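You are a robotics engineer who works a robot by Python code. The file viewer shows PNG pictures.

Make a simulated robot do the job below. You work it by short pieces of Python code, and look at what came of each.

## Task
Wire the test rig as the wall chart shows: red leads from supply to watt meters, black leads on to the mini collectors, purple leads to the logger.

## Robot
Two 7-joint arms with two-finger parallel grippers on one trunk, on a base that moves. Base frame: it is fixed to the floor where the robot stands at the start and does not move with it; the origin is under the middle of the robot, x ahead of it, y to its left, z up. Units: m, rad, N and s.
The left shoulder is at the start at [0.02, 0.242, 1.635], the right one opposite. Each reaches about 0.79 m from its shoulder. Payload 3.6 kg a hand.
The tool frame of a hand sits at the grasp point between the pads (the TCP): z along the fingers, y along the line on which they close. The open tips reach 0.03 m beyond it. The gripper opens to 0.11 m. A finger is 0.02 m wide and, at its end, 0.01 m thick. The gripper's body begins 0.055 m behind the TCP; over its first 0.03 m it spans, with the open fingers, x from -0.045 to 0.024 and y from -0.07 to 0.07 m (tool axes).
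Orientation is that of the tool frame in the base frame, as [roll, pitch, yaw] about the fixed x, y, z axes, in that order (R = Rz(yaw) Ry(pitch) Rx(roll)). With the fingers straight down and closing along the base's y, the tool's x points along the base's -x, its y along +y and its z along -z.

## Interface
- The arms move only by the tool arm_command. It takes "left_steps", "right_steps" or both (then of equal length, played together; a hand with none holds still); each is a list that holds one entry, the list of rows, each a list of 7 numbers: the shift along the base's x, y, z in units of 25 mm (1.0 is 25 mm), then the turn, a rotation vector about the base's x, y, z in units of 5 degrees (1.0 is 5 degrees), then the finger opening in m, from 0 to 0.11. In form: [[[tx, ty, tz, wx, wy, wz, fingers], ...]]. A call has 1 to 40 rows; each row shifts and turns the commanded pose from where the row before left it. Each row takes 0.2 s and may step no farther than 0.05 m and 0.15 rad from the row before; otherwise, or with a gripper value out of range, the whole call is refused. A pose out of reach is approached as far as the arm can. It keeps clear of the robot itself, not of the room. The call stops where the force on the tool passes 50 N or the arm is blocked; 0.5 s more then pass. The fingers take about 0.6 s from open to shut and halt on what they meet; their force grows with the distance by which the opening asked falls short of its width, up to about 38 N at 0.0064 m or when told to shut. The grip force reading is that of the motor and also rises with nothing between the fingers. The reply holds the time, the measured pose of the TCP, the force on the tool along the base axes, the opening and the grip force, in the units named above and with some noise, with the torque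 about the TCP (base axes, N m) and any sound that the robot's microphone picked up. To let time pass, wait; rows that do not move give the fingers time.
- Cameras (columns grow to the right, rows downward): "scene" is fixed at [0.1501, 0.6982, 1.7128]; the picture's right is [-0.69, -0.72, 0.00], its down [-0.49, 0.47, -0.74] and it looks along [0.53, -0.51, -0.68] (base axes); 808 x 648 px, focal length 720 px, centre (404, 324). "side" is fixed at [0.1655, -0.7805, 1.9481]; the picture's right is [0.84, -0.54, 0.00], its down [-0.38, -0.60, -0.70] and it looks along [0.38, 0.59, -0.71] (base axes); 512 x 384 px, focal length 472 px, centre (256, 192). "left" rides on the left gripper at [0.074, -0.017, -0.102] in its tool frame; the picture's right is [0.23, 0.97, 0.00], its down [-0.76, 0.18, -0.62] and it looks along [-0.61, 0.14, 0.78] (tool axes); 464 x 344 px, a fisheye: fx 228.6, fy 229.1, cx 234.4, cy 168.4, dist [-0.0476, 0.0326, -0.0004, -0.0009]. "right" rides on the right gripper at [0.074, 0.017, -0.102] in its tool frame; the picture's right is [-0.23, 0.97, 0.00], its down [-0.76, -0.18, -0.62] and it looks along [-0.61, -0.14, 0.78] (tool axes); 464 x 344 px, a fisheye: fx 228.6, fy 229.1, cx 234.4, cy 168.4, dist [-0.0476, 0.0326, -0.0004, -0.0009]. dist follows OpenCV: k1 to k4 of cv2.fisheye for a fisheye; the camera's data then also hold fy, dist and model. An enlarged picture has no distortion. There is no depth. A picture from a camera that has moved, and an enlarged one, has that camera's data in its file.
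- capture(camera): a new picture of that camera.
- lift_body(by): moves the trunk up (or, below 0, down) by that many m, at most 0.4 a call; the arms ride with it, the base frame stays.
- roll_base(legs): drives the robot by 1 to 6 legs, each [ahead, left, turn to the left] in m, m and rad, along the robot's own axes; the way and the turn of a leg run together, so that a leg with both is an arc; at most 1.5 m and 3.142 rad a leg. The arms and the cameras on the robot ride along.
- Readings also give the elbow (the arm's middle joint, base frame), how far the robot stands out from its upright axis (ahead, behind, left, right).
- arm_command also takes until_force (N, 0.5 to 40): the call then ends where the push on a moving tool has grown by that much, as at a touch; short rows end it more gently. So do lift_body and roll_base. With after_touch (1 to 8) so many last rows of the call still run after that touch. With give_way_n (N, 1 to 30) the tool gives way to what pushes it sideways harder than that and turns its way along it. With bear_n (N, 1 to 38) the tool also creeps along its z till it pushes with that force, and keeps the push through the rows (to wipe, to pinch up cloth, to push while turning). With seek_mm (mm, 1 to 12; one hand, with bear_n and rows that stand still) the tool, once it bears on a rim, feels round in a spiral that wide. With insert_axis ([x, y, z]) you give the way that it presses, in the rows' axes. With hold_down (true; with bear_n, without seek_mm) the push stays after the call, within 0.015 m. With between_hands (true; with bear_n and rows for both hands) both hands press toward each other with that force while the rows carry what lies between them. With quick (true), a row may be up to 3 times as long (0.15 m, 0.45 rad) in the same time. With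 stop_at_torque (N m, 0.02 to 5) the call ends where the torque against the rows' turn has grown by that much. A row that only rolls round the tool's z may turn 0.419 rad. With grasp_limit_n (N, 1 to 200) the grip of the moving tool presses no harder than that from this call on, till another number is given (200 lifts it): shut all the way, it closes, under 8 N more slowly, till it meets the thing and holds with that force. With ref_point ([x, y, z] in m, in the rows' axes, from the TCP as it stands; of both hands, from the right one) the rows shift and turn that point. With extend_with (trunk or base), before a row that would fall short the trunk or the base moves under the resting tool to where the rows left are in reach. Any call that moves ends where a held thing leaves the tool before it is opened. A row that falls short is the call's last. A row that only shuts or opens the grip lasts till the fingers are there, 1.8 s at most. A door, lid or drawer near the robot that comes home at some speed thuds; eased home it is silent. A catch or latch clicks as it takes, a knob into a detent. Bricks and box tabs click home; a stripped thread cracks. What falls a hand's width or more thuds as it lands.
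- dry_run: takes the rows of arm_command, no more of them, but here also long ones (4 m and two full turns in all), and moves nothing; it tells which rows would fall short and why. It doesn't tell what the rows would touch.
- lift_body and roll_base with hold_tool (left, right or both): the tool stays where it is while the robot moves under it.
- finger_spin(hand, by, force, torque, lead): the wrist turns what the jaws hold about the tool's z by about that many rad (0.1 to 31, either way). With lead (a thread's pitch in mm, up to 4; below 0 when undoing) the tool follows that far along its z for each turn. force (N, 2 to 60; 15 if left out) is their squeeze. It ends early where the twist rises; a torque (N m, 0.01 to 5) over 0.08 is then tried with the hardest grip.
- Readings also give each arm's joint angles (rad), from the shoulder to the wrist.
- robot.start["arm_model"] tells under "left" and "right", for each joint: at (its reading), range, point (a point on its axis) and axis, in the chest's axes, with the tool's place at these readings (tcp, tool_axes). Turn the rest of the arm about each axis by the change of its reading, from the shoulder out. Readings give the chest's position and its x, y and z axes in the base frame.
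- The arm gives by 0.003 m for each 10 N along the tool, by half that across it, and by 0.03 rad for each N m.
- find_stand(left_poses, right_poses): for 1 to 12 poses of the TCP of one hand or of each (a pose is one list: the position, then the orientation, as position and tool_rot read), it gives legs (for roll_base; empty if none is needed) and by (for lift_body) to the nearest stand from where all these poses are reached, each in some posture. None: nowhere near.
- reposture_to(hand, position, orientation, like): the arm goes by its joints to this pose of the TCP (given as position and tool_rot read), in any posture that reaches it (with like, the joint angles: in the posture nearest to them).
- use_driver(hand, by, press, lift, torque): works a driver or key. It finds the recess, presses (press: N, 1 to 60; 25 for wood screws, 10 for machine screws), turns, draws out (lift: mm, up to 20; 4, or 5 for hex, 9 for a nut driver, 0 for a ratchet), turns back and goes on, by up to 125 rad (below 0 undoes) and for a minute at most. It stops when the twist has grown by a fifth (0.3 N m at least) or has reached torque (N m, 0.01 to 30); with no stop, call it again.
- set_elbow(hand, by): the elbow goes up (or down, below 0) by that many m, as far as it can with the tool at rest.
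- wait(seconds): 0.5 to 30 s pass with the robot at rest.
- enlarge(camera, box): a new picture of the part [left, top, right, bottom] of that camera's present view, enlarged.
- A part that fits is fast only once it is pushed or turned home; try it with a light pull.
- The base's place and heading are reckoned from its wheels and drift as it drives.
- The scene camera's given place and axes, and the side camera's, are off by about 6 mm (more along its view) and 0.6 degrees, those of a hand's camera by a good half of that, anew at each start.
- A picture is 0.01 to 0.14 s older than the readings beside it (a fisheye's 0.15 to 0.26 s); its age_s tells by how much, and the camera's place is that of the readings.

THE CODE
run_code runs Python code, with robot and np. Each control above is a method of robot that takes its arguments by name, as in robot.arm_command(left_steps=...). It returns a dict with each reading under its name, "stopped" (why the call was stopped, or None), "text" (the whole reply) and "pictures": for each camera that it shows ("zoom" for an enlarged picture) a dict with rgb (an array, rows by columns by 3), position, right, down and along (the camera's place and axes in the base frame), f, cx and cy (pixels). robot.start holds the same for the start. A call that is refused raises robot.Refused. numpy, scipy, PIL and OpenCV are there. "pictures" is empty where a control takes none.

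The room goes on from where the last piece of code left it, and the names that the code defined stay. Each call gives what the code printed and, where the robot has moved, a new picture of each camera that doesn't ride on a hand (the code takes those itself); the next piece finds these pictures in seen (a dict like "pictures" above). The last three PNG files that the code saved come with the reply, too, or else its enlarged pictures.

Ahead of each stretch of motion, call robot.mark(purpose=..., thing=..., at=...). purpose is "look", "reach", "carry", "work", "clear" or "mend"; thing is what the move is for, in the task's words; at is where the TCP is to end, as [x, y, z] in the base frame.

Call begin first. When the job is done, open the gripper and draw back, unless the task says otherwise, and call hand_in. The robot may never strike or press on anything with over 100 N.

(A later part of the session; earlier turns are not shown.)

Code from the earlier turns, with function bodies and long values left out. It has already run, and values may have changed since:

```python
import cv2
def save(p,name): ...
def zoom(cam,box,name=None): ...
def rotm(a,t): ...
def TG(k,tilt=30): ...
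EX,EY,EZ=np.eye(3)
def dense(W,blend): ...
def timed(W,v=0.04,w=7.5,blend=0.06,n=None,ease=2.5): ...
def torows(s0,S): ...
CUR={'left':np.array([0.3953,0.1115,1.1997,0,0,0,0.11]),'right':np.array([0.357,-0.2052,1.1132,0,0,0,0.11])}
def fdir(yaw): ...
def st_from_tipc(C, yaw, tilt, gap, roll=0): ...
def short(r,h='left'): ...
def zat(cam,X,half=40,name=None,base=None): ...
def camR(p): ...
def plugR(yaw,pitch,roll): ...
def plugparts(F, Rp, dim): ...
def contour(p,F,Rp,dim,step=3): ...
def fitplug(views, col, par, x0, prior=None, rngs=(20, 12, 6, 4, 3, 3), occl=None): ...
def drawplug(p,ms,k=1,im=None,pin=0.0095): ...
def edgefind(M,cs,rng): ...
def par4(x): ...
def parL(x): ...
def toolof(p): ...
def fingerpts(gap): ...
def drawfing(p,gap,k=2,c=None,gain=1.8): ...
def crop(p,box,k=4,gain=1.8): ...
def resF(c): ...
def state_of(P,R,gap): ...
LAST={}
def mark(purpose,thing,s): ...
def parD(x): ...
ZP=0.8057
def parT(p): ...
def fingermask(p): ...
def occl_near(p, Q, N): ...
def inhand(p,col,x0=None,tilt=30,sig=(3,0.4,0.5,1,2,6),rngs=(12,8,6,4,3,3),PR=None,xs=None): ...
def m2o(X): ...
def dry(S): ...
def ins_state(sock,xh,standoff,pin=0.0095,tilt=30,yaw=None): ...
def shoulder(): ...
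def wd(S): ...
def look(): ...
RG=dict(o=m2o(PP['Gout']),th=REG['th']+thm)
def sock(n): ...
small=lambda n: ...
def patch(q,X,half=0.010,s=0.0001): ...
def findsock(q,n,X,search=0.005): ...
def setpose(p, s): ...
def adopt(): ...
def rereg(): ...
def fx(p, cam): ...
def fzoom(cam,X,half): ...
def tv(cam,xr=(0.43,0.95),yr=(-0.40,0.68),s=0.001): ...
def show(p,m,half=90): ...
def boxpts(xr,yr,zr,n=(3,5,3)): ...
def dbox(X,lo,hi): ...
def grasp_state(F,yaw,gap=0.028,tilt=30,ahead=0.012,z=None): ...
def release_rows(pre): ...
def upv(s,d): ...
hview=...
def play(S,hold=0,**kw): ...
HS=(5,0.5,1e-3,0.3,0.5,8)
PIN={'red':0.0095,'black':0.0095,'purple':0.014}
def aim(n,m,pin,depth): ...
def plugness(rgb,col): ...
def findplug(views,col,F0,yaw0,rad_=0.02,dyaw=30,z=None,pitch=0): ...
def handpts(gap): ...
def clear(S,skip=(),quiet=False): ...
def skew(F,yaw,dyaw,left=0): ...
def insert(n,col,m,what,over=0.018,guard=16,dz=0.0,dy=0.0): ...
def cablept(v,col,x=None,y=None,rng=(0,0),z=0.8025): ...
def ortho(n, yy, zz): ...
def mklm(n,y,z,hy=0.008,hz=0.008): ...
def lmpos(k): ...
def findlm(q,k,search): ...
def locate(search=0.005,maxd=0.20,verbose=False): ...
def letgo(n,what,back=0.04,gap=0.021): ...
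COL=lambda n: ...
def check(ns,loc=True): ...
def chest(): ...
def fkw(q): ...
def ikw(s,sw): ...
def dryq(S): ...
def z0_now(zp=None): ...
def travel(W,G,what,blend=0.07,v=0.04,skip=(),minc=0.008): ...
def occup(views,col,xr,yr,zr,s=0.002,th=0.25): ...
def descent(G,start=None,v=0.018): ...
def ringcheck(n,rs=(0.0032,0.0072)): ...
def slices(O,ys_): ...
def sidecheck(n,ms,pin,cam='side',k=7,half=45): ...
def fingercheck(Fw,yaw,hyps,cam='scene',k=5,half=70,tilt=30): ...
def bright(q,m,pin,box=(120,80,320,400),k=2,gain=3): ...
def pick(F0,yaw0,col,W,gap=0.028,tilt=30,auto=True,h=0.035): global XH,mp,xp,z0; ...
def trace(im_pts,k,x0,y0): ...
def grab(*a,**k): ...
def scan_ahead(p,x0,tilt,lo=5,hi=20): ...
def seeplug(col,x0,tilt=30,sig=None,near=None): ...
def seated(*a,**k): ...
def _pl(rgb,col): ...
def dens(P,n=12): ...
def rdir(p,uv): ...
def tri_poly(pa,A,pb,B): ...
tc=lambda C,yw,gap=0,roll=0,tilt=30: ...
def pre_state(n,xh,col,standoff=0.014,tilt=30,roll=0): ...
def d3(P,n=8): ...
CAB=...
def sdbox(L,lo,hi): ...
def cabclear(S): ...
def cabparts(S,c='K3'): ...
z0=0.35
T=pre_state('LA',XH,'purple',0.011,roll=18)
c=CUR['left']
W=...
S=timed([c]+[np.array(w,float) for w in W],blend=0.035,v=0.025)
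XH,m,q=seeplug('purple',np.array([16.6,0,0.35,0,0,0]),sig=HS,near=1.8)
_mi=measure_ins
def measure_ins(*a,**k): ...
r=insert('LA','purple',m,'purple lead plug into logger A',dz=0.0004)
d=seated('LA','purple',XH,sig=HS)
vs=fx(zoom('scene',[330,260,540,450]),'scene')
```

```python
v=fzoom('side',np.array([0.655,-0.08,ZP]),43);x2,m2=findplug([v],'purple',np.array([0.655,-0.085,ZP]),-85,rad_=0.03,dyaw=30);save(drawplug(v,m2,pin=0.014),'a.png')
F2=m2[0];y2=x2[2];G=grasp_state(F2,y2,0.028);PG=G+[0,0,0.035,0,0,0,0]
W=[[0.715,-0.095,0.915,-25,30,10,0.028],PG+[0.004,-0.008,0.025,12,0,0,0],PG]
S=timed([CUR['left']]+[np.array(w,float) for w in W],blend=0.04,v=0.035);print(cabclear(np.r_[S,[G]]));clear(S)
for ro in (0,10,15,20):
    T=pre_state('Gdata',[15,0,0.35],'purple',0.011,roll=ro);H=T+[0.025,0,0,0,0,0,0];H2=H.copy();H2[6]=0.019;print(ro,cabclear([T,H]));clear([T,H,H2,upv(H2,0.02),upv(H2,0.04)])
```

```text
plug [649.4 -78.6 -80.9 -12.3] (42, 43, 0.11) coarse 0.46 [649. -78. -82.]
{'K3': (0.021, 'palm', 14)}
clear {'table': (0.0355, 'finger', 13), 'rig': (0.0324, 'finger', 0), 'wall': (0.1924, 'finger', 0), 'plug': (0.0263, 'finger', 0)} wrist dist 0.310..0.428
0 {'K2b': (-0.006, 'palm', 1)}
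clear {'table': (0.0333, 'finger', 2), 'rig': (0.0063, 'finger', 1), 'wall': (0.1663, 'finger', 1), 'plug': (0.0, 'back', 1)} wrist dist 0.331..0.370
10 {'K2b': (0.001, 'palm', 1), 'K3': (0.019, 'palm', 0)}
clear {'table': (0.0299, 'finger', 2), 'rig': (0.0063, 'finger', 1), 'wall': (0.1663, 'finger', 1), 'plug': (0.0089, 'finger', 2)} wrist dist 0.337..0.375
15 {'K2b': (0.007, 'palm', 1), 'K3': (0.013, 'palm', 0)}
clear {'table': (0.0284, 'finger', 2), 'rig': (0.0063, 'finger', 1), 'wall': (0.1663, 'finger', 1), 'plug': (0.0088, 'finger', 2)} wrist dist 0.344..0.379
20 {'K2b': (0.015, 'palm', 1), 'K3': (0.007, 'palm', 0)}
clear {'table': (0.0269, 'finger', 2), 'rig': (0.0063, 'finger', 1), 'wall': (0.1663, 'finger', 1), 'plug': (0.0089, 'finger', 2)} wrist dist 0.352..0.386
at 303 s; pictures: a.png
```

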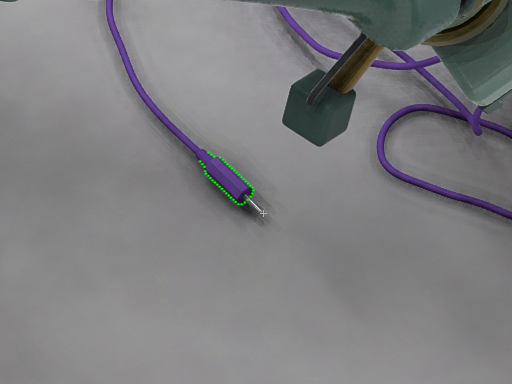

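```python
r=pick(F2,y2,'purple',lambda PG:[[0.715,-0.095,0.915,-25,30,10],PG+[0.004,-0.008,0.025,12,0,0,0]])
vs=fx(zoom('scene',[320,270,520,450]),'scene');save(cv2.resize(vs['rgb'],None,fx=1.5,fy=1.5,interpolation=cv2.INTER_CUBIC),'b.png')
vd=fx(zoom('side',[215,150,335,240]),'side');save(cv2.resize(vd['rgb'],None,fx=2,fy=2,interpolation=cv2.INTER_CUBIC),'c.png')
```

```text
clear {'table': (0.0005, 'finger', 14), 'rig': (0.0324, 'finger', 0), 'wall': (0.1924, 'finger', 0), 'plug': (0.0263, 'finger', 0)} wrist dist 0.310..0.428
t=306.3 rows=14 stop=None F=[0.7, -0.3, -1.1] gap=0.0278 grip=0.1 q=[-0.16  0.94 -0.48  2.15  0.91 -1.04  0.28] off [ 0.2  1.3 -1.6 -0.3  0.   0.1] chest z 1.2961
  >> stops so far: 1, the hardest at 63 N
plug [649.8 -77.7 -80.8   4.3] (161, 161, 0.4) coarse 0.50 [649.4 -77.6 -80.9]
t=310.2 rows=17 stop=None F=[-0.4, 0.3, 0.7] gap=0.01 grip=38.0 q=[-0.16  0.88 -0.52  2.04  0.86 -0.96  0.21] off [-0.5 -0.5  2.9  0.1  0.1  0. ] chest z 1.2961
  >> a touch in row 15; it went on from row 17
  >> stops so far: 1, the hardest at 63 N
   touch False corner z by reading 0.7997
in hand [12.98 -0.26  0.35 -1.23  2.66  0.99] (117, 179, 0.4) scan 12.7
at 310 s; pictures: scene, side, a.png, b.png, c.png
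```

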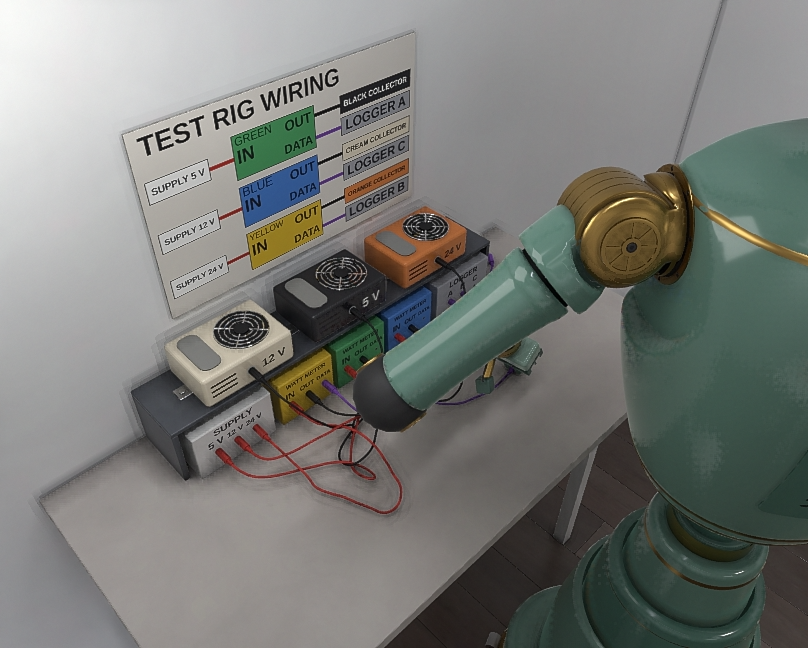

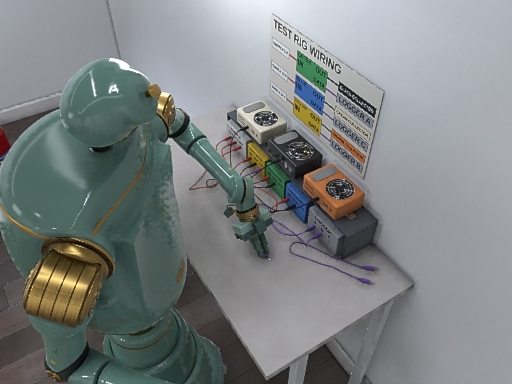

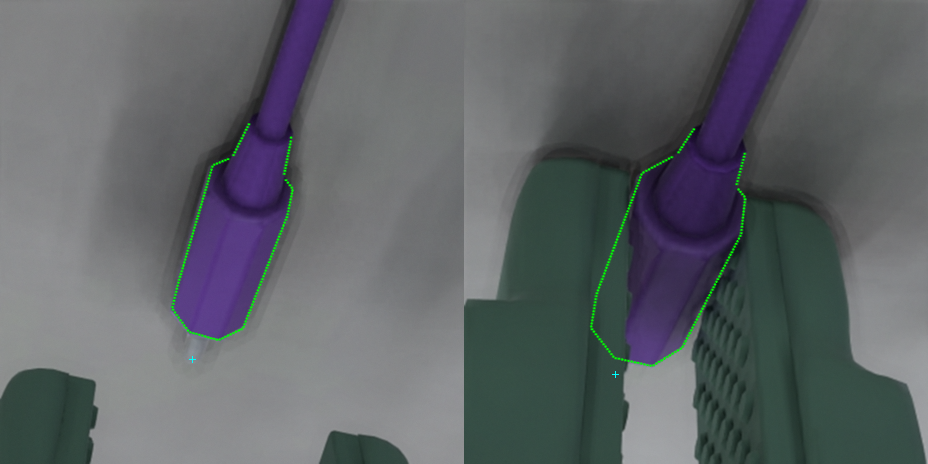

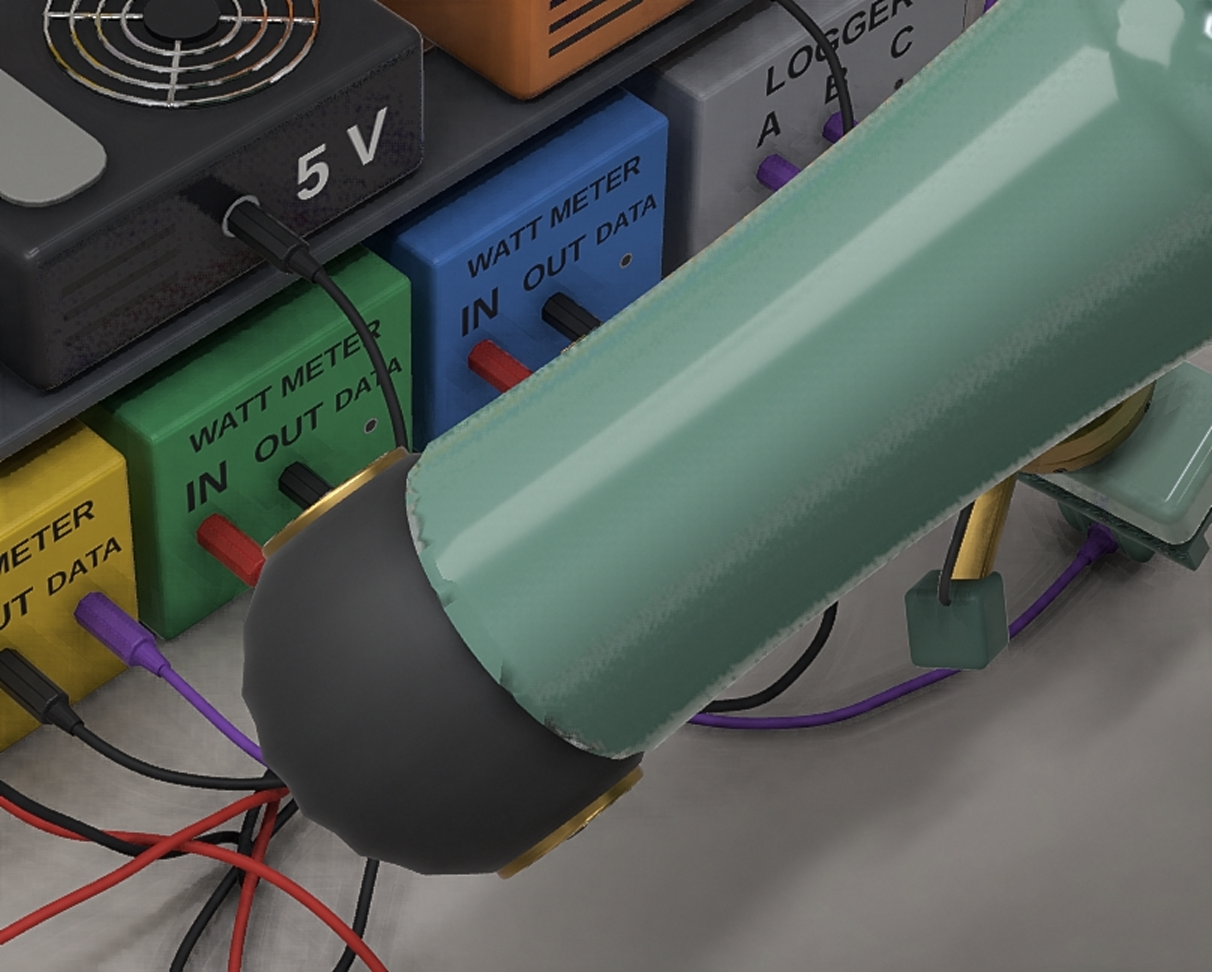

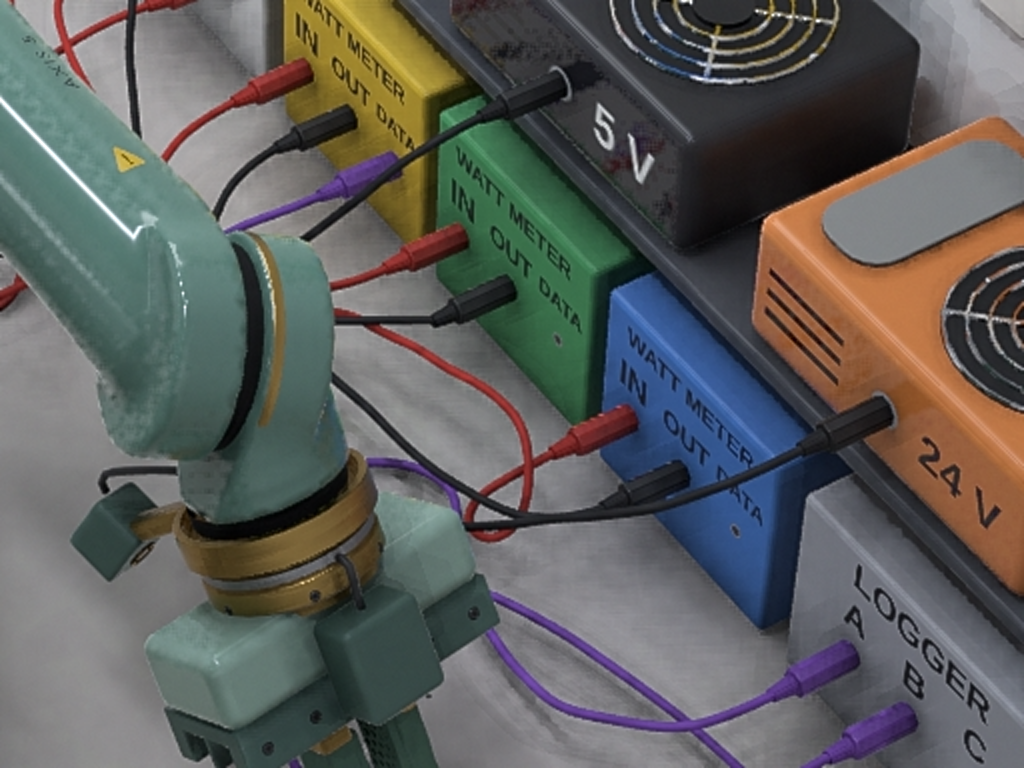

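```python
vs0=fx(zoom('scene',[330,260,540,450]),'scene')
A=np.array([(360,321),(390,335),(440,360),(490,390),(518,420),(530,460),(527,500)])/2
B=np.array([(280,655),(310,615),(345,578),(380,530),(415,485),(450,455),(485,445),(520,458),(550,485),(568,520)])/1.5
o=tri_poly(vd,A,vs0,B)
for x in o: print([y.tolist() for y in x])
A=np.array([(770,466),(720,487),(670,502),(610,513),(550,519),(480,525)])/2
B=np.array([(695,47),(735,90),(753,150),(757,210),(748,290),(736,370),(728,450),(730,530),(742,610),(735,665)])/1.5
o2=tri_poly(vd,A,vs0,B);print([x[0][:3].tolist() for x in o2])
for uv,z in [((742,610),0.858),((735,665),0.85),((705,700),0.843),((665,718),0.838)]:
    d=rdir(vs0,np.array([uv])/1.5)[0];print((vs0['position']+d*(z-vs0['position'][2])/d[2]).round(3))
T=pre_state('Gdata',XH,'purple',0.010,roll=14);c=CUR['left']
W=[c+[0,0.004,0.035,3,0,0,0],tc((0.655,0.0,0.895),-55),tc((0.69,0.075,0.915),-20,roll=8),tc((0.765,0.108,0.90),0,roll=14),T+[0.001,0,0.025,0,0,0,0],T]
S=timed([c]+[np.array(w,float) for w in W],blend=0.04,v=0.03);print(cabclear(S));clear(S);dry(S);print(wd(S).round(3))
save(vd['rgb'],'a.png')
```

```text
[[0.764, 0.169, 0.827, 0.0], [0.725, 0.106, 0.902, -0.0]]
[[0.766, 0.15, 0.835, 0.0], [0.735, 0.101, 0.894, -0.0]]
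[[0.772, 0.122, 0.843, 0.0], [0.753, 0.093, 0.878, -0.0]]
[[0.78, 0.099, 0.843, 0.0], [0.772, 0.088, 0.856, -0.0]]
[[0.79, 0.094, 0.825, 0.0], [0.778, 0.077, 0.847, -0.0]]
[[0.81, 0.112, 0.774, 0.0], [0.775, 0.062, 0.84, -0.0]]
[[0.768, 0.053, 0.83, -0.0]]
[[0.794, -0.054, 0.934], [0.776, -0.05, 0.93], [0.761, -0.041, 0.922], [0.746, -0.028, 0.912], [0.733, -0.011, 0.901], [0.717, 0.009, 0.887]]
[0.657 0.068 0.858]
[0.646 0.081 0.85 ]
[0.646 0.094 0.843]
[0.653 0.106 0.838]
{'K3': (0.016, 'palm', 15), 'K2b': (0.018, 'palm', 15)}
clear {'table': (0.005, 'finger', 0), 'rig': (0.0281, 'finger', 14), 'wall': (0.1881, 'finger', 14), 'plug': (0.0139, 'finger', 15)} wrist dist 0.245..0.365
dry: 16 every row is in reach
[0.359 0.343 0.315 0.291 0.273 0.259 0.251 0.245 0.245 0.249 0.263 0.288
 0.319 0.347 0.361 0.365]
at 310 s; pictures: scene, side, a.png
```

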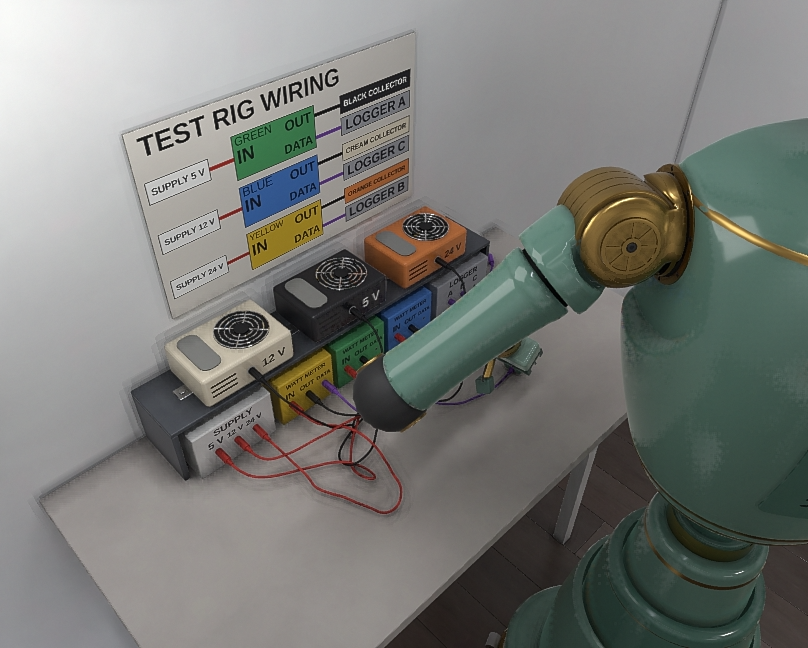

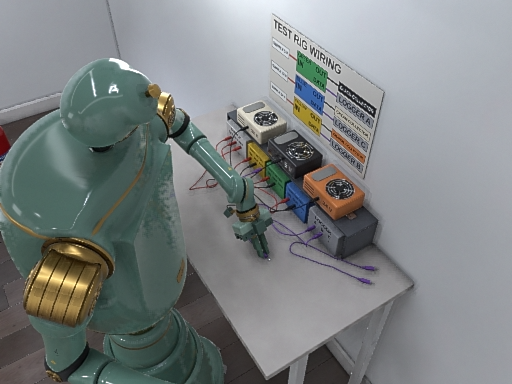

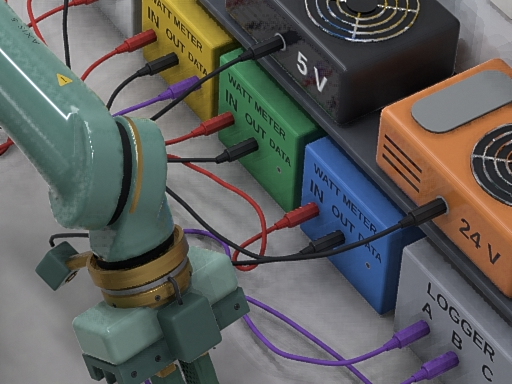

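```python
W=[c+[0,0.002,0.035,4,0,0,0],tc((0.662,-0.01,0.89),-45,roll=9),tc((0.70,0.07,0.905),-12,roll=14),tc((0.768,0.108,0.895),0,roll=14),T+[0.001,0,0.025,0,0,0,0],T]
S=timed([c]+[np.array(w,float) for w in W],blend=0.04,v=0.026);print(cabclear(S))
r=travel(W,None,('carry','purple lead plug to green watt meter data socket'),blend=0.04,v=0.026)
if r is not None:
    XH,m=measure_ins('Gdata','purple',XH,z0=z0,sig=HS)
    save(np.hstack([cv2.resize(sidecheck('Gdata',[m],PIN['purple']),(480,480)),cv2.resize(sidecheck('Gdata',[m],PIN['purple'],cam='scene',k=4,half=80),(480,480)),cv2.resize(ringcheck('Gdata',(0.00225,0.003)),(480,480))]),'b.png')
```

```text
{'K3': (0.016, 'palm', 16), 'K2b': (0.018, 'palm', 16)}
clear {'table': (0.0042, 'finger', 0), 'rig': (0.0281, 'finger', 15), 'wall': (0.1881, 'finger', 15), 'plug': (0.0139, 'finger', 16)} wrist dist 0.258..0.365
t=314.1 rows=17 stop=None F=[-0.1, 0.5, 0.4] gap=0.01 grip=37.9 q=[-0.29  0.47  0.05  2.04  0.47 -1.78  1.34] off [ 1.7  0.1  0.6 -0.1  0.  -0.3] chest z 1.296
  >> stops so far: 1, the hardest at 63 N
rig shift mm/deg [ 1.06 -0.48 -0.73  0.11 -0.   -0.01] sd [0.14 0.1  0.08] sockets ['Bdata'] labels 6 res max 0.6
in hand [11.7  -0.28  0.83 -0.6   1.29  0.47] (85, 177, 0.18) scan 13.6
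in hand [12.77 -0.15  0.35 -0.77  2.    0.45] (89, 178, 0.23) scan 13.6
socket - tip mm [ 1.024e+01  1.000e-02 -1.460e+00]
anchor [[-1.9, -0.9]]
anchor []
at 314 s; pictures: scene, side, a.png, b.png
```

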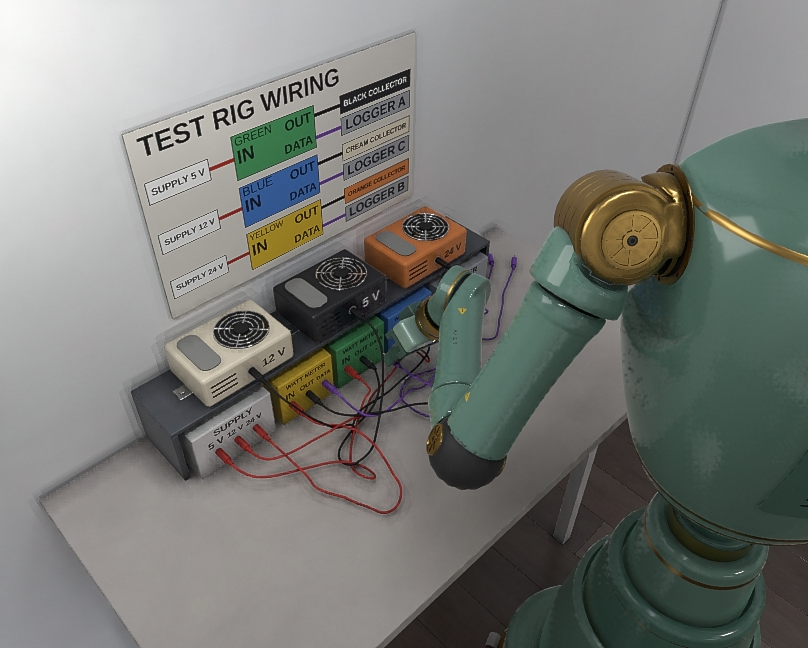

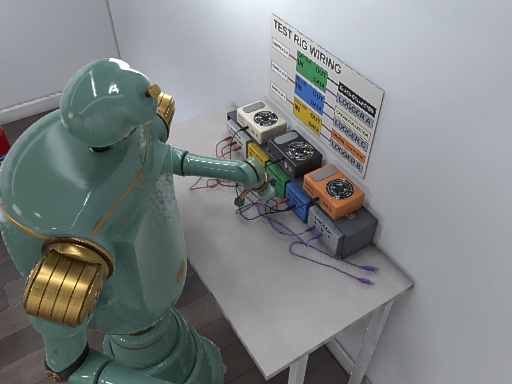

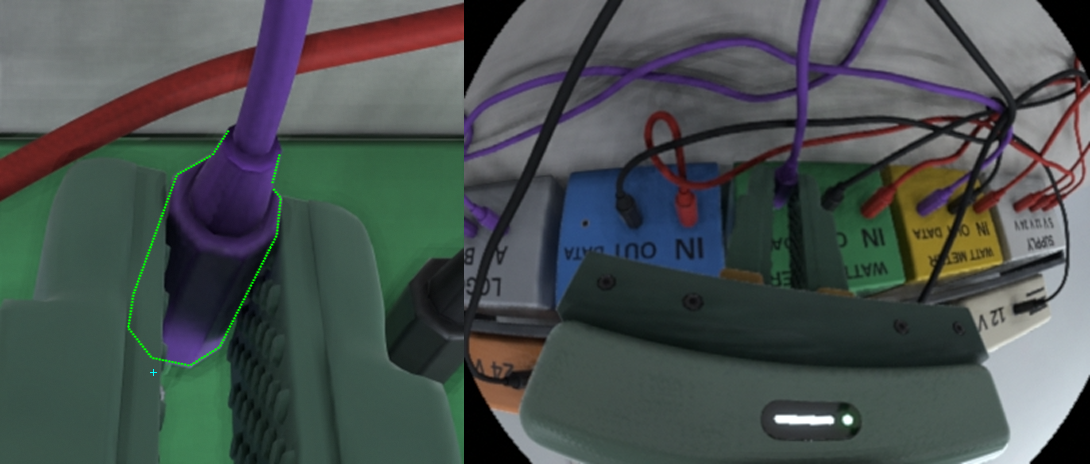

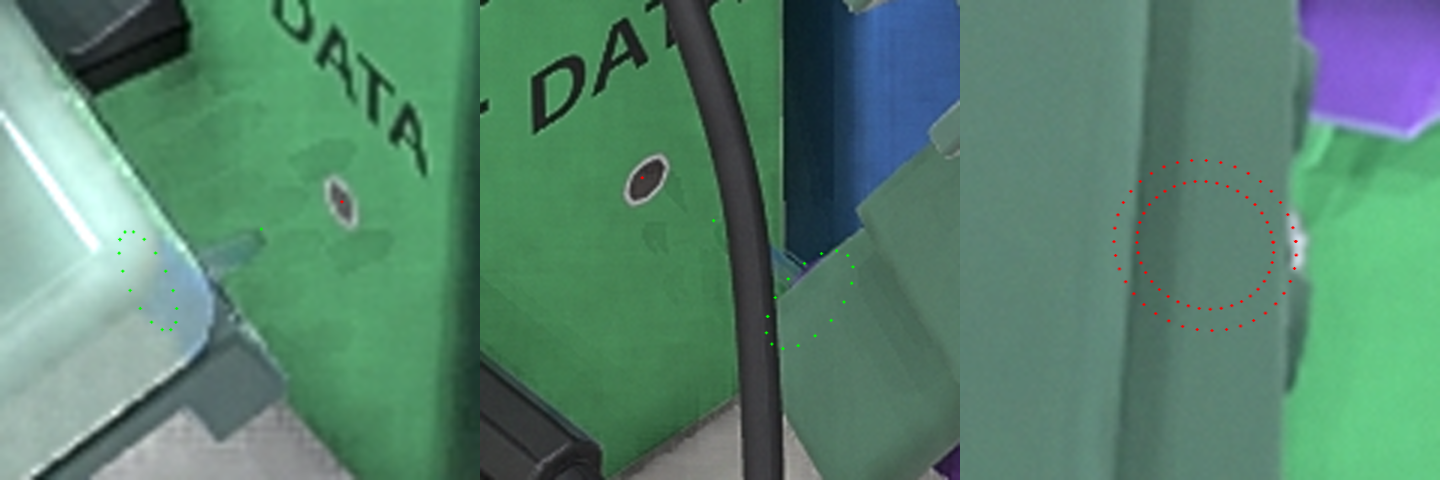

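```python
r=insert('Gdata','purple',m,'purple lead plug into green watt meter data socket',dz=0.0005,dy=0.0002)
d=seated('Gdata','purple',XH,sig=HS)
if 'snap' in r['text']:
    letgo('Gdata','purple lead plug in green watt meter data socket',gap=0.019,back=0.045)
    save(check(['Gdata']),'c.png')
save(cv2.resize(LAST['p']['rgb'],(928,688),interpolation=cv2.INTER_CUBIC),'a.png')
vd=fx(zoom('side',[215,150,395,300]),'side');save(cv2.resize(vd['rgb'],None,fx=2.4,fy=2.4,interpolation=cv2.INTER_CUBIC),'b.png')
```

```text
t=317.9 rows=20 stop=stopped in row 17 (left hand): the force on the tool changed by as much as was asked; the commanded pose now lies on the row's line, as far along as the tool got F=[-5.7, 0.2, 2.2] gap=0.0099 grip=37.6 q=[-0.21  0.5   0.06  1.96  0.52 -1.77  1.32] off [-17.8  -0.2   1.1   0.2  -0.7   0.1] chest z 1.297
  >> heard: snap
  >> stops so far: 1, the hardest at 63 N
   resynced
short of home mm [-0.2 -0.2 -1.7]
rig shift mm/deg [ 0.49  0.02  0.86  0.09 -0.08 -0.09] sd [0.14 0.08 0.06] sockets ['Bdata'] labels 10 res max 2.0
in hand [12.8  -0.05  0.35 -0.47  2.08 -0.02] (85, 178, 0.17) scan 13.7
socket - plug front mm [-0.5  -0.49  0.15]
t=319.8 rows=6 stop=None F=[0.1, 0.2, 0.1] gap=0.0188 grip=0.1 q=[-0.24  0.43  0.1   2.14  0.57 -1.97  1.34] off [ 1.1 -0.6 -0.1 -0.2  0.3 -0. ] chest z 1.2971
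  >> stops so far: 1, the hardest at 63 N
rig shift mm/deg [ 0.22 -0.32  0.2   0.11 -0.01 -0.02] sd [0.11 0.09 0.08] sockets ['Bdata'] labels 10 res max 2.0
   Gdata out by mm / yaw / pitch / roll [ 0.1 -1.6  1.5 11.7] (163, 195, 0.9)
at 320 s; pictures: scene, side, c.png, a.png, b.png
```

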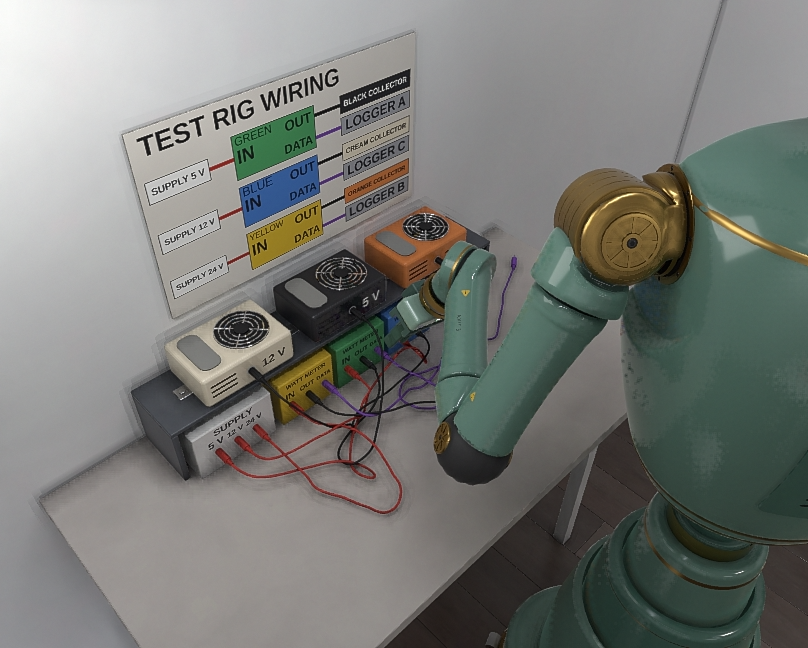

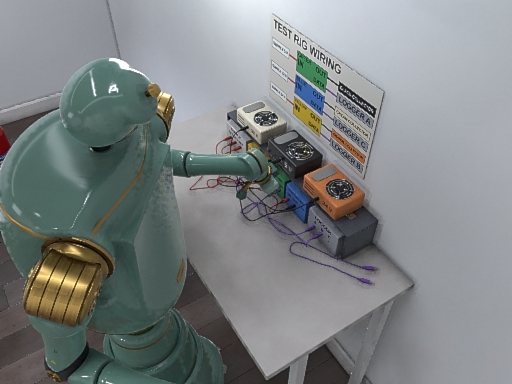

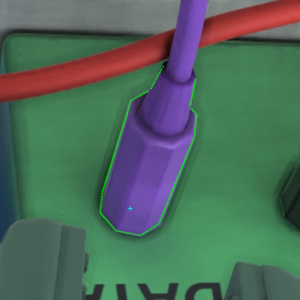

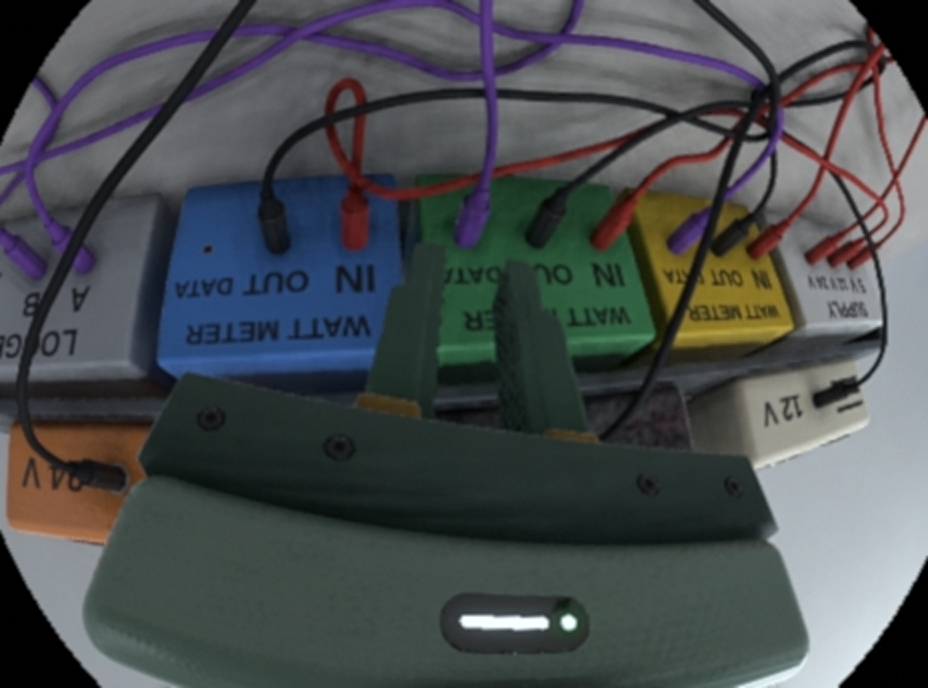

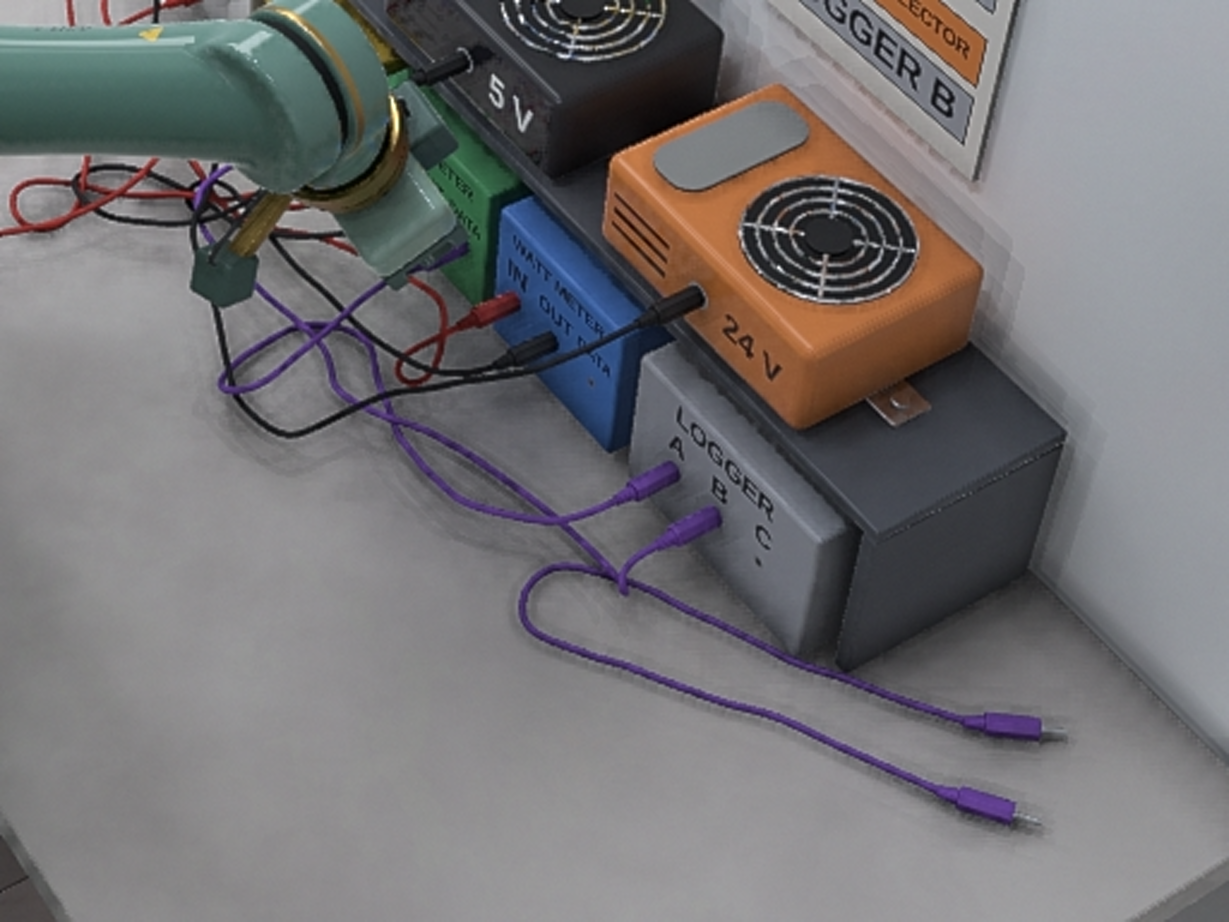

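```python
v=fzoom('side',np.array([0.87,-0.28,ZP]),43)
xa3,ma3=findplug([v],'purple',np.array([0.90,-0.273,ZP]),-37,rad_=0.015,dyaw=20);xb3,mb3=findplug([v],'purple',np.array([0.857,-0.303,ZP]),-37,rad_=0.015,dyaw=20)
save(drawplug(v,[ma3,mb3],k=2,pin=0.014),'a.png')
for nm,mm,xx in (('a',ma3,xa3),('b',mb3,xb3)):
    for tl in (30,40):
        for dy_ in (0,10,20,28,35):
            F_,y_=skew(mm[0],xx[2],dy_);G_=grasp_state(F_,y_,0.034,tilt=tl);print(nm,tl,dy_,end=' ');clear([G_,G_+[0,0,0.035,0,0,0,0],G_+[0,0,0.07,0,0,0,0]])
```

```text
plug [ 8.973e+02 -2.749e+02 -3.850e+01  4.000e-01] (50, 50, 0.11) coarse 0.47 [ 898. -275.  -39.]
plug [ 855.2 -305.3  -52.3    0. ] (52, 52, 0.09) coarse 0.48 [ 855. -306.  -54.]
a 30 0 clear {'table': (0.0005, 'finger', 0), 'rig': (0.0, 'palm', 0), 'wall': (0.075, 'finger', 0), 'plug': (0.0599, 'cam', 0)} wrist dist 0.535..0.568
a 30 10 clear {'table': (0.0005, 'finger', 0), 'rig': (0.0, 'palm', 0), 'wall': (0.0774, 'finger', 0), 'plug': (0.0823, 'cam', 0)} wrist dist 0.537..0.571
a 30 20 clear {'table': (0.0005, 'finger', 0), 'rig': (0.0, 'palm', 0), 'wall': (0.0807, 'finger', 2), 'plug': (0.0843, 'palm', 0)} wrist dist 0.543..0.576
a 30 28 clear {'table': (0.0005, 'finger', 0), 'rig': (0.0, 'palm', 0), 'wall': (0.0837, 'finger', 0), 'plug': (0.0877, 'palm', 0)} wrist dist 0.550..0.582
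a 30 35 clear {'table': (0.0005, 'finger', 0), 'rig': (0.0048, 'palm', 0), 'wall': (0.0867, 'finger', 0), 'plug': (0.0927, 'palm', 0)} wrist dist 0.557..0.589
a 40 0 clear {'table': (0.0005, 'finger', 0), 'rig': (0.0, 'finger', 0), 'wall': (0.0758, 'finger', 0), 'plug': (0.0524, 'cam', 0)} wrist dist 0.516..0.554
a 40 10 clear {'table': (0.0005, 'finger', 0), 'rig': (0.0, 'palm', 0), 'wall': (0.0783, 'finger', 0), 'plug': (0.0692, 'palm', 0)} wrist dist 0.519..0.557
a 40 20 clear {'table': (0.0005, 'finger', 0), 'rig': (0.0, 'palm', 0), 'wall': (0.0816, 'finger', 2), 'plug': (0.0757, 'palm', 0)} wrist dist 0.527..0.564
a 40 28 clear {'table': (0.0005, 'finger', 0), 'rig': (0.0, 'palm', 0), 'wall': (0.0847, 'finger', 0), 'plug': (0.0828, 'palm', 0)} wrist dist 0.536..0.572
a 40 35 clear {'table': (0.0005, 'finger', 0), 'rig': (0.0048, 'palm', 0), 'wall': (0.0877, 'finger', 0), 'plug': (0.0898, 'palm', 0)} wrist dist 0.546..0.581
b 30 0 clear {'table': (0.0005, 'finger', 0), 'rig': (0.0, 'palm', 0), 'wall': (0.1075, 'palm', 0), 'plug': (0.0683, 'cam', 0)} wrist dist 0.527..0.561
b 30 10 clear {'table': (0.0005, 'finger', 0), 'rig': (0.0063, 'palm', 0), 'wall': (0.114, 'finger', 2), 'plug': (0.0904, 'cam', 0)} wrist dist 0.526..0.560
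b 30 20 clear {'table': (0.0005, 'finger', 0), 'rig': (0.017, 'palm', 0), 'wall': (0.116, 'finger', 0), 'plug': (0.1008, 'palm', 0)} wrist dist 0.528..0.562
b 30 28 clear {'table': (0.0005, 'finger', 0), 'rig': (0.024, 'palm', 0), 'wall': (0.1183, 'finger', 0), 'plug': (0.1042, 'palm', 0)} wrist dist 0.533..0.566
b 30 35 clear {'table': (0.0005, 'finger', 0), 'rig': (0.0288, 'palm', 0), 'wall': (0.1207, 'finger', 0), 'plug': (0.108, 'palm', 0)} wrist dist 0.538..0.572
b 40 0 clear {'table': (0.0005, 'finger', 0), 'rig': (0.0, 'palm', 0), 'wall': (0.1133, 'finger', 0), 'plug': (0.0597, 'cam', 0)} wrist dist 0.509..0.546
b 40 10 clear {'table': (0.0005, 'finger', 0), 'rig': (0.0063, 'palm', 1), 'wall': (0.1147, 'finger', 2), 'plug': (0.082, 'wrist', 0)} wrist dist 0.507..0.545
b 40 20 clear {'table': (0.0005, 'finger', 0), 'rig': (0.017, 'palm', 1), 'wall': (0.1169, 'finger', 2), 'plug': (0.0898, 'palm', 0)} wrist dist 0.511..0.549
b 40 28 clear {'table': (0.0005, 'finger', 0), 'rig': (0.0239, 'palm', 0), 'wall': (0.1192, 'finger', 0), 'plug': (0.0959, 'palm', 0)} wrist dist 0.517..0.554
b 40 35 clear {'table': (0.0005, 'finger', 0), 'rig': (0.0288, 'palm', 0), 'wall': (0.1217, 'finger', 2), 'plug': (0.1023, 'palm', 0)} wrist dist 0.524..0.561
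at 320 s; pictures: a.png
```

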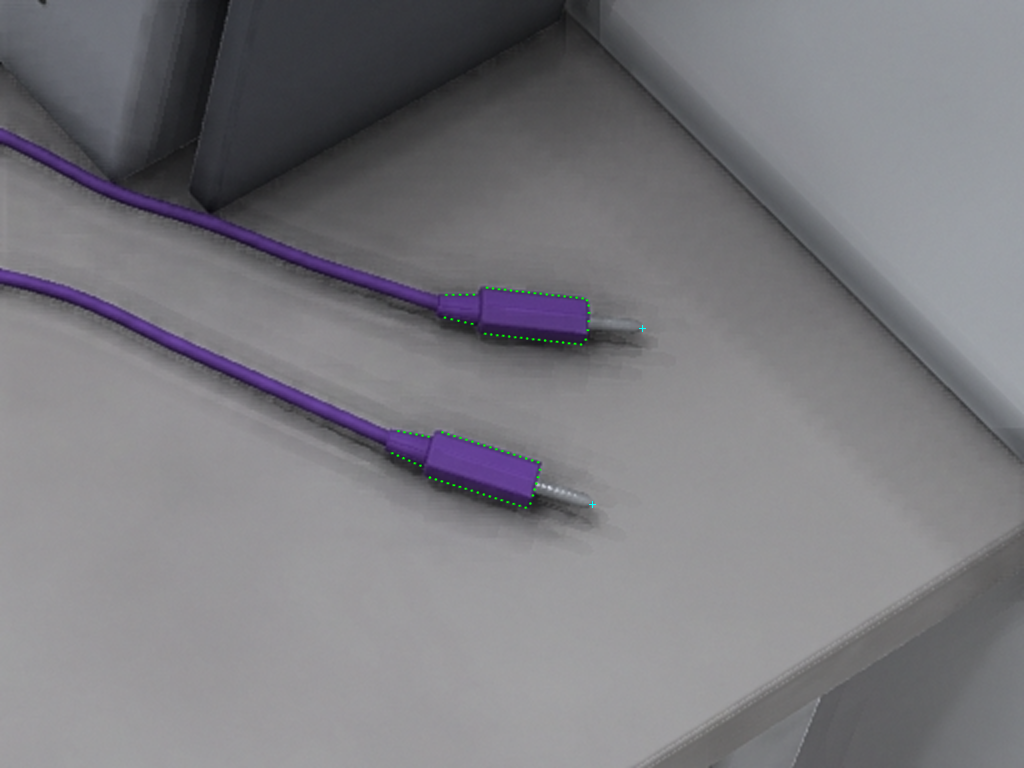

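```python
CAB['K3']=d3([(0.802,-0.055,0.937),(0.776,-0.05,0.930),(0.761,-0.041,0.922),(0.746,-0.028,0.912),(0.717,0.009,0.887),(0.685,0.04,0.87),(0.657,0.068,0.85),(0.65,0.094,0.84)])
Fb3=mb3[0];yb3=xb3[2];F_,y_=skew(Fb3,yb3,20);G=grasp_state(F_,y_,0.034);PG=G+[0,-0.004,0.035,0,0,0,0]
W=[[0.735,0.06,0.962,-2,30,12,0.026],[0.735,-0.10,0.965,-12,30,4,0.034],[0.795,-0.27,0.925,-28,30,0,0.034],PG]
S=timed([CUR['left']]+[np.array(w,float) for w in W],blend=0.07,v=0.04);print(cabclear(S))
r=travel(W,G,('reach','purple lead plug'),blend=0.07,v=0.04)
if r is not None:
    v=hview(Fb3-0.014*fdir(yb3));xp,mp=findplug([v],'purple',Fb3,yb3,rad_=0.012,dyaw=12);im1=drawplug(v,mp,pin=PIN['purple'])
    save(np.hstack([im1,cv2.resize(LAST['p']['rgb'],(626,464),interpolation=cv2.INTER_CUBIC)]),'a.png')
vd=fzoom('side',np.array([0.83,-0.25,0.86]),55);save(cv2.resize(vd['rgb'],None,fx=1.5,fy=1.5,interpolation=cv2.INTER_CUBIC),'c.png')
```

```text
{'K3': (0.018, 'finger', 4)}
clear {'table': (0.0005, 'finger', 15), 'rig': (0.017, 'palm', 15), 'wall': (0.116, 'finger', 15), 'plug': (0.0336, 'finger', 0)} wrist dist 0.292..0.562
t=323.3 rows=15 stop=None F=[-0.1, -0.5, 0.5] gap=0.0336 grip=0.0 q=[ 0.69  0.13 -0.56  1.07  0.5  -1.32  0.95] off [ 0.9  1.1 -0.2 -0.1  0.1  0.1] chest z 1.2976
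  >> stops so far: 1, the hardest at 63 N
plug [ 854.5 -303.6  -52.5    1.2] (173, 175, 0.3) coarse 0.47 [ 854.2 -303.3  -52.3]
at 323 s; pictures: scene, side, a.png, c.png
```

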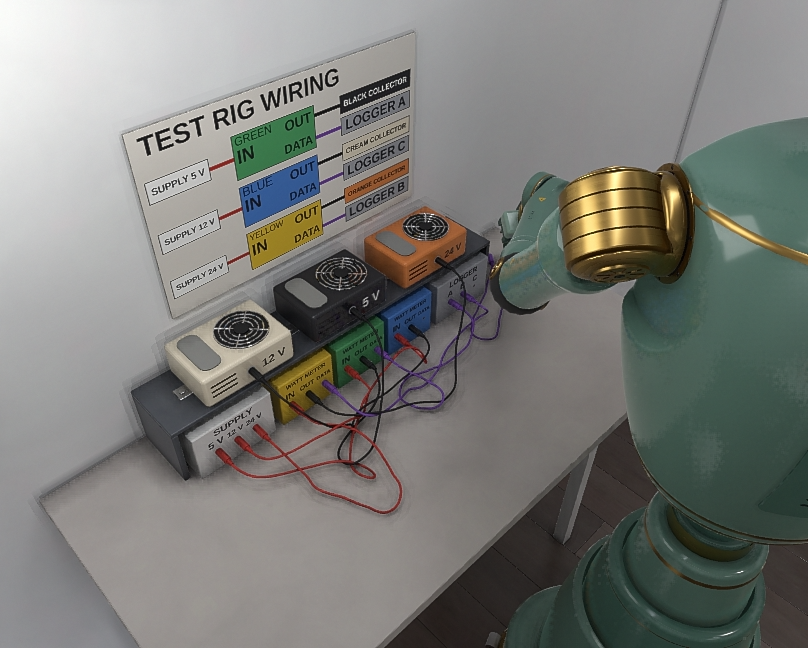

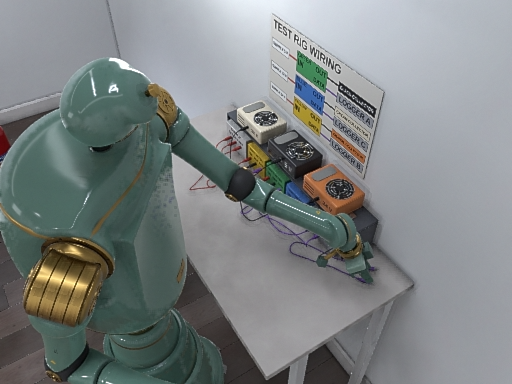

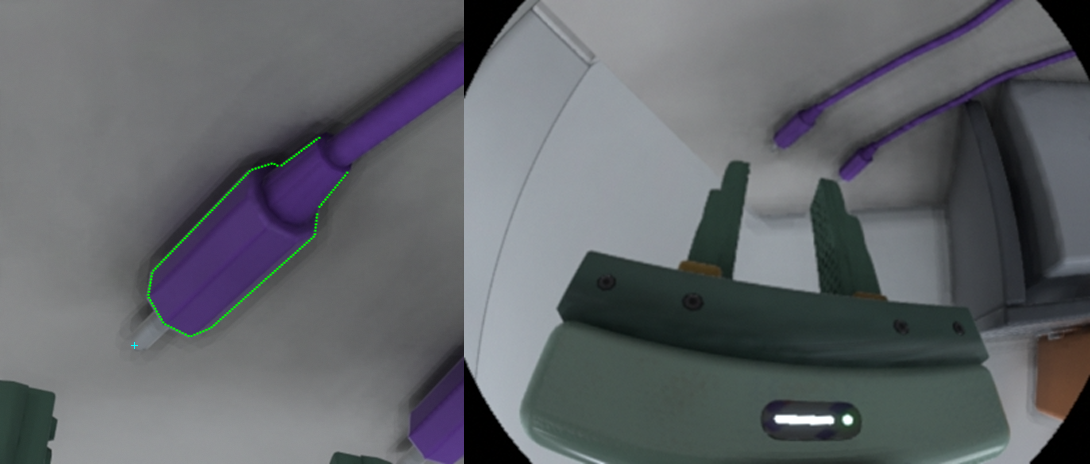

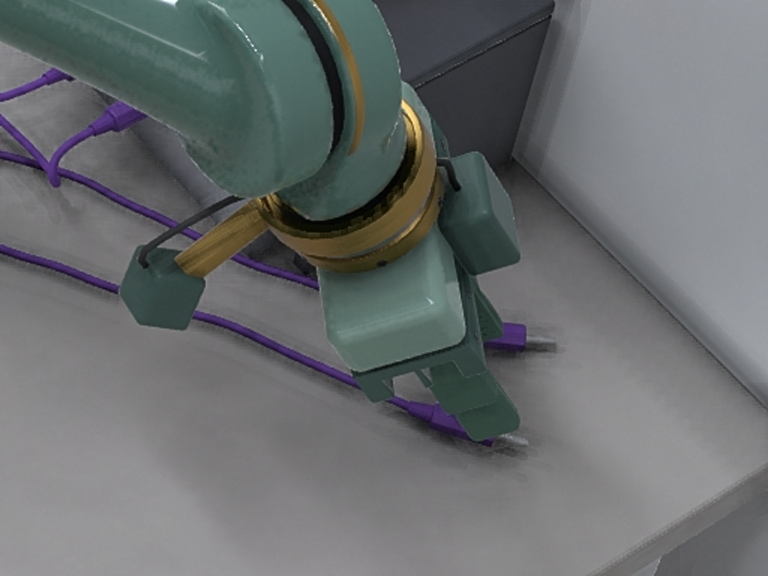

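```python
F_,y_=skew(mp[0],xp[2],20);r=grab(F_,y_,'purple lead plug',gap=0.034,tilt=30);z0=0.35
XH,m,q=seeplug('purple',np.array([13,0,z0,0,0,0]),tilt=30,sig=HS,near=5)
save(np.hstack([drawplug(q,m,pin=PIN['purple']),cv2.resize(LAST['p']['rgb'],(626,464),interpolation=cv2.INTER_CUBIC)]),'a.png')
vs=fx(zoom('scene',[340,250,520,430]),'scene');save(cv2.resize(vs['rgb'],None,fx=1.5,fy=1.5,interpolation=cv2.INTER_CUBIC),'b.png')
vd=fx(zoom('side',[225,175,335,258]),'side');save(cv2.resize(vd['rgb'],None,fx=2,fy=2,interpolation=cv2.INTER_CUBIC),'c.png')
for ro in (0,-10,-15,-20,-25,-30):
    T=pre_state('Bdata',XH,'purple',0.010,roll=ro);H=T+[0.024,0,0,0,0,0,0];H2=H.copy();H2[6]=0.0165;print(ro,cabclear([T]),cabclear([H]));clear([T,H,H2,upv(H2,0.02),upv(H2,0.04)])
```

```text
t=327.3 rows=17 stop=None F=[0.0, 0.4, 0.8] gap=0.0097 grip=37.9 q=[ 0.68  0.12 -0.58  0.96  0.45 -1.17  0.92] off [ 0.1 -0.1  3.1  0.2  0.1  0. ] chest z 1.2976
  >> a touch in row 15; it went on from row 17
  >> stops so far: 1, the hardest at 63 N
   touch False corner z by reading 0.8000
in hand [12.34 -0.41  0.35 -1.02  1.05  0.45] (97, 176, 0.36) scan 12.2
0 {'K3': (-0.004, 'finger', 0)} {'K3': (-0.012, 'palm', 0)}
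clear {'table': (0.0333, 'finger', 2), 'rig': (0.0037, 'finger', 2), 'wall': (0.1637, 'finger', 2), 'plug': (0.0076, 'finger', 2)} wrist dist 0.360..0.396
-10 {'K3': (0.001, 'finger', 0)} {'K3': (-0.006, 'palm', 0)}
clear {'table': (0.0302, 'finger', 2), 'rig': (0.0037, 'finger', 2), 'wall': (0.1637, 'finger', 2), 'plug': (0.0035, 'finger', 2)} wrist dist 0.350..0.389
-15 {'K3': (0.003, 'finger', 0)} {'K3': (-0.003, 'palm', 0)}
clear {'table': (0.0287, 'finger', 2), 'rig': (0.0037, 'finger', 2), 'wall': (0.1637, 'finger', 2), 'plug': (0.0026, 'finger', 2)} wrist dist 0.349..0.387
-20 {'K3': (0.007, 'finger', 0)} {'K3': (0.0, 'palm', 0)}
clear {'table': (0.0273, 'finger', 2), 'rig': (0.0037, 'finger', 2), 'wall': (0.1637, 'finger', 2), 'plug': (0.0011, 'finger', 2)} wrist dist 0.349..0.388
-25 {'K3': (0.009, 'palm', 0)} {'K3': (0.004, 'palm', 0)}
clear {'table': (0.026, 'finger', 2), 'rig': (0.0037, 'finger', 2), 'wall': (0.1637, 'finger', 2), 'plug': (0.0, 'finger', 2)} wrist dist 0.353..0.391
-30 {'K3': (0.011, 'palm', 0)} {'K3': (0.008, 'palm', 0)}
clear {'table': (0.0248, 'finger', 2), 'rig': (0.0037, 'finger', 2), 'wall': (0.1637, 'finger', 2), 'plug': (0.0, 'finger', 2)} wrist dist 0.358..0.395
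at 327 s; pictures: scene, side, a.png, b.png, c.png
```

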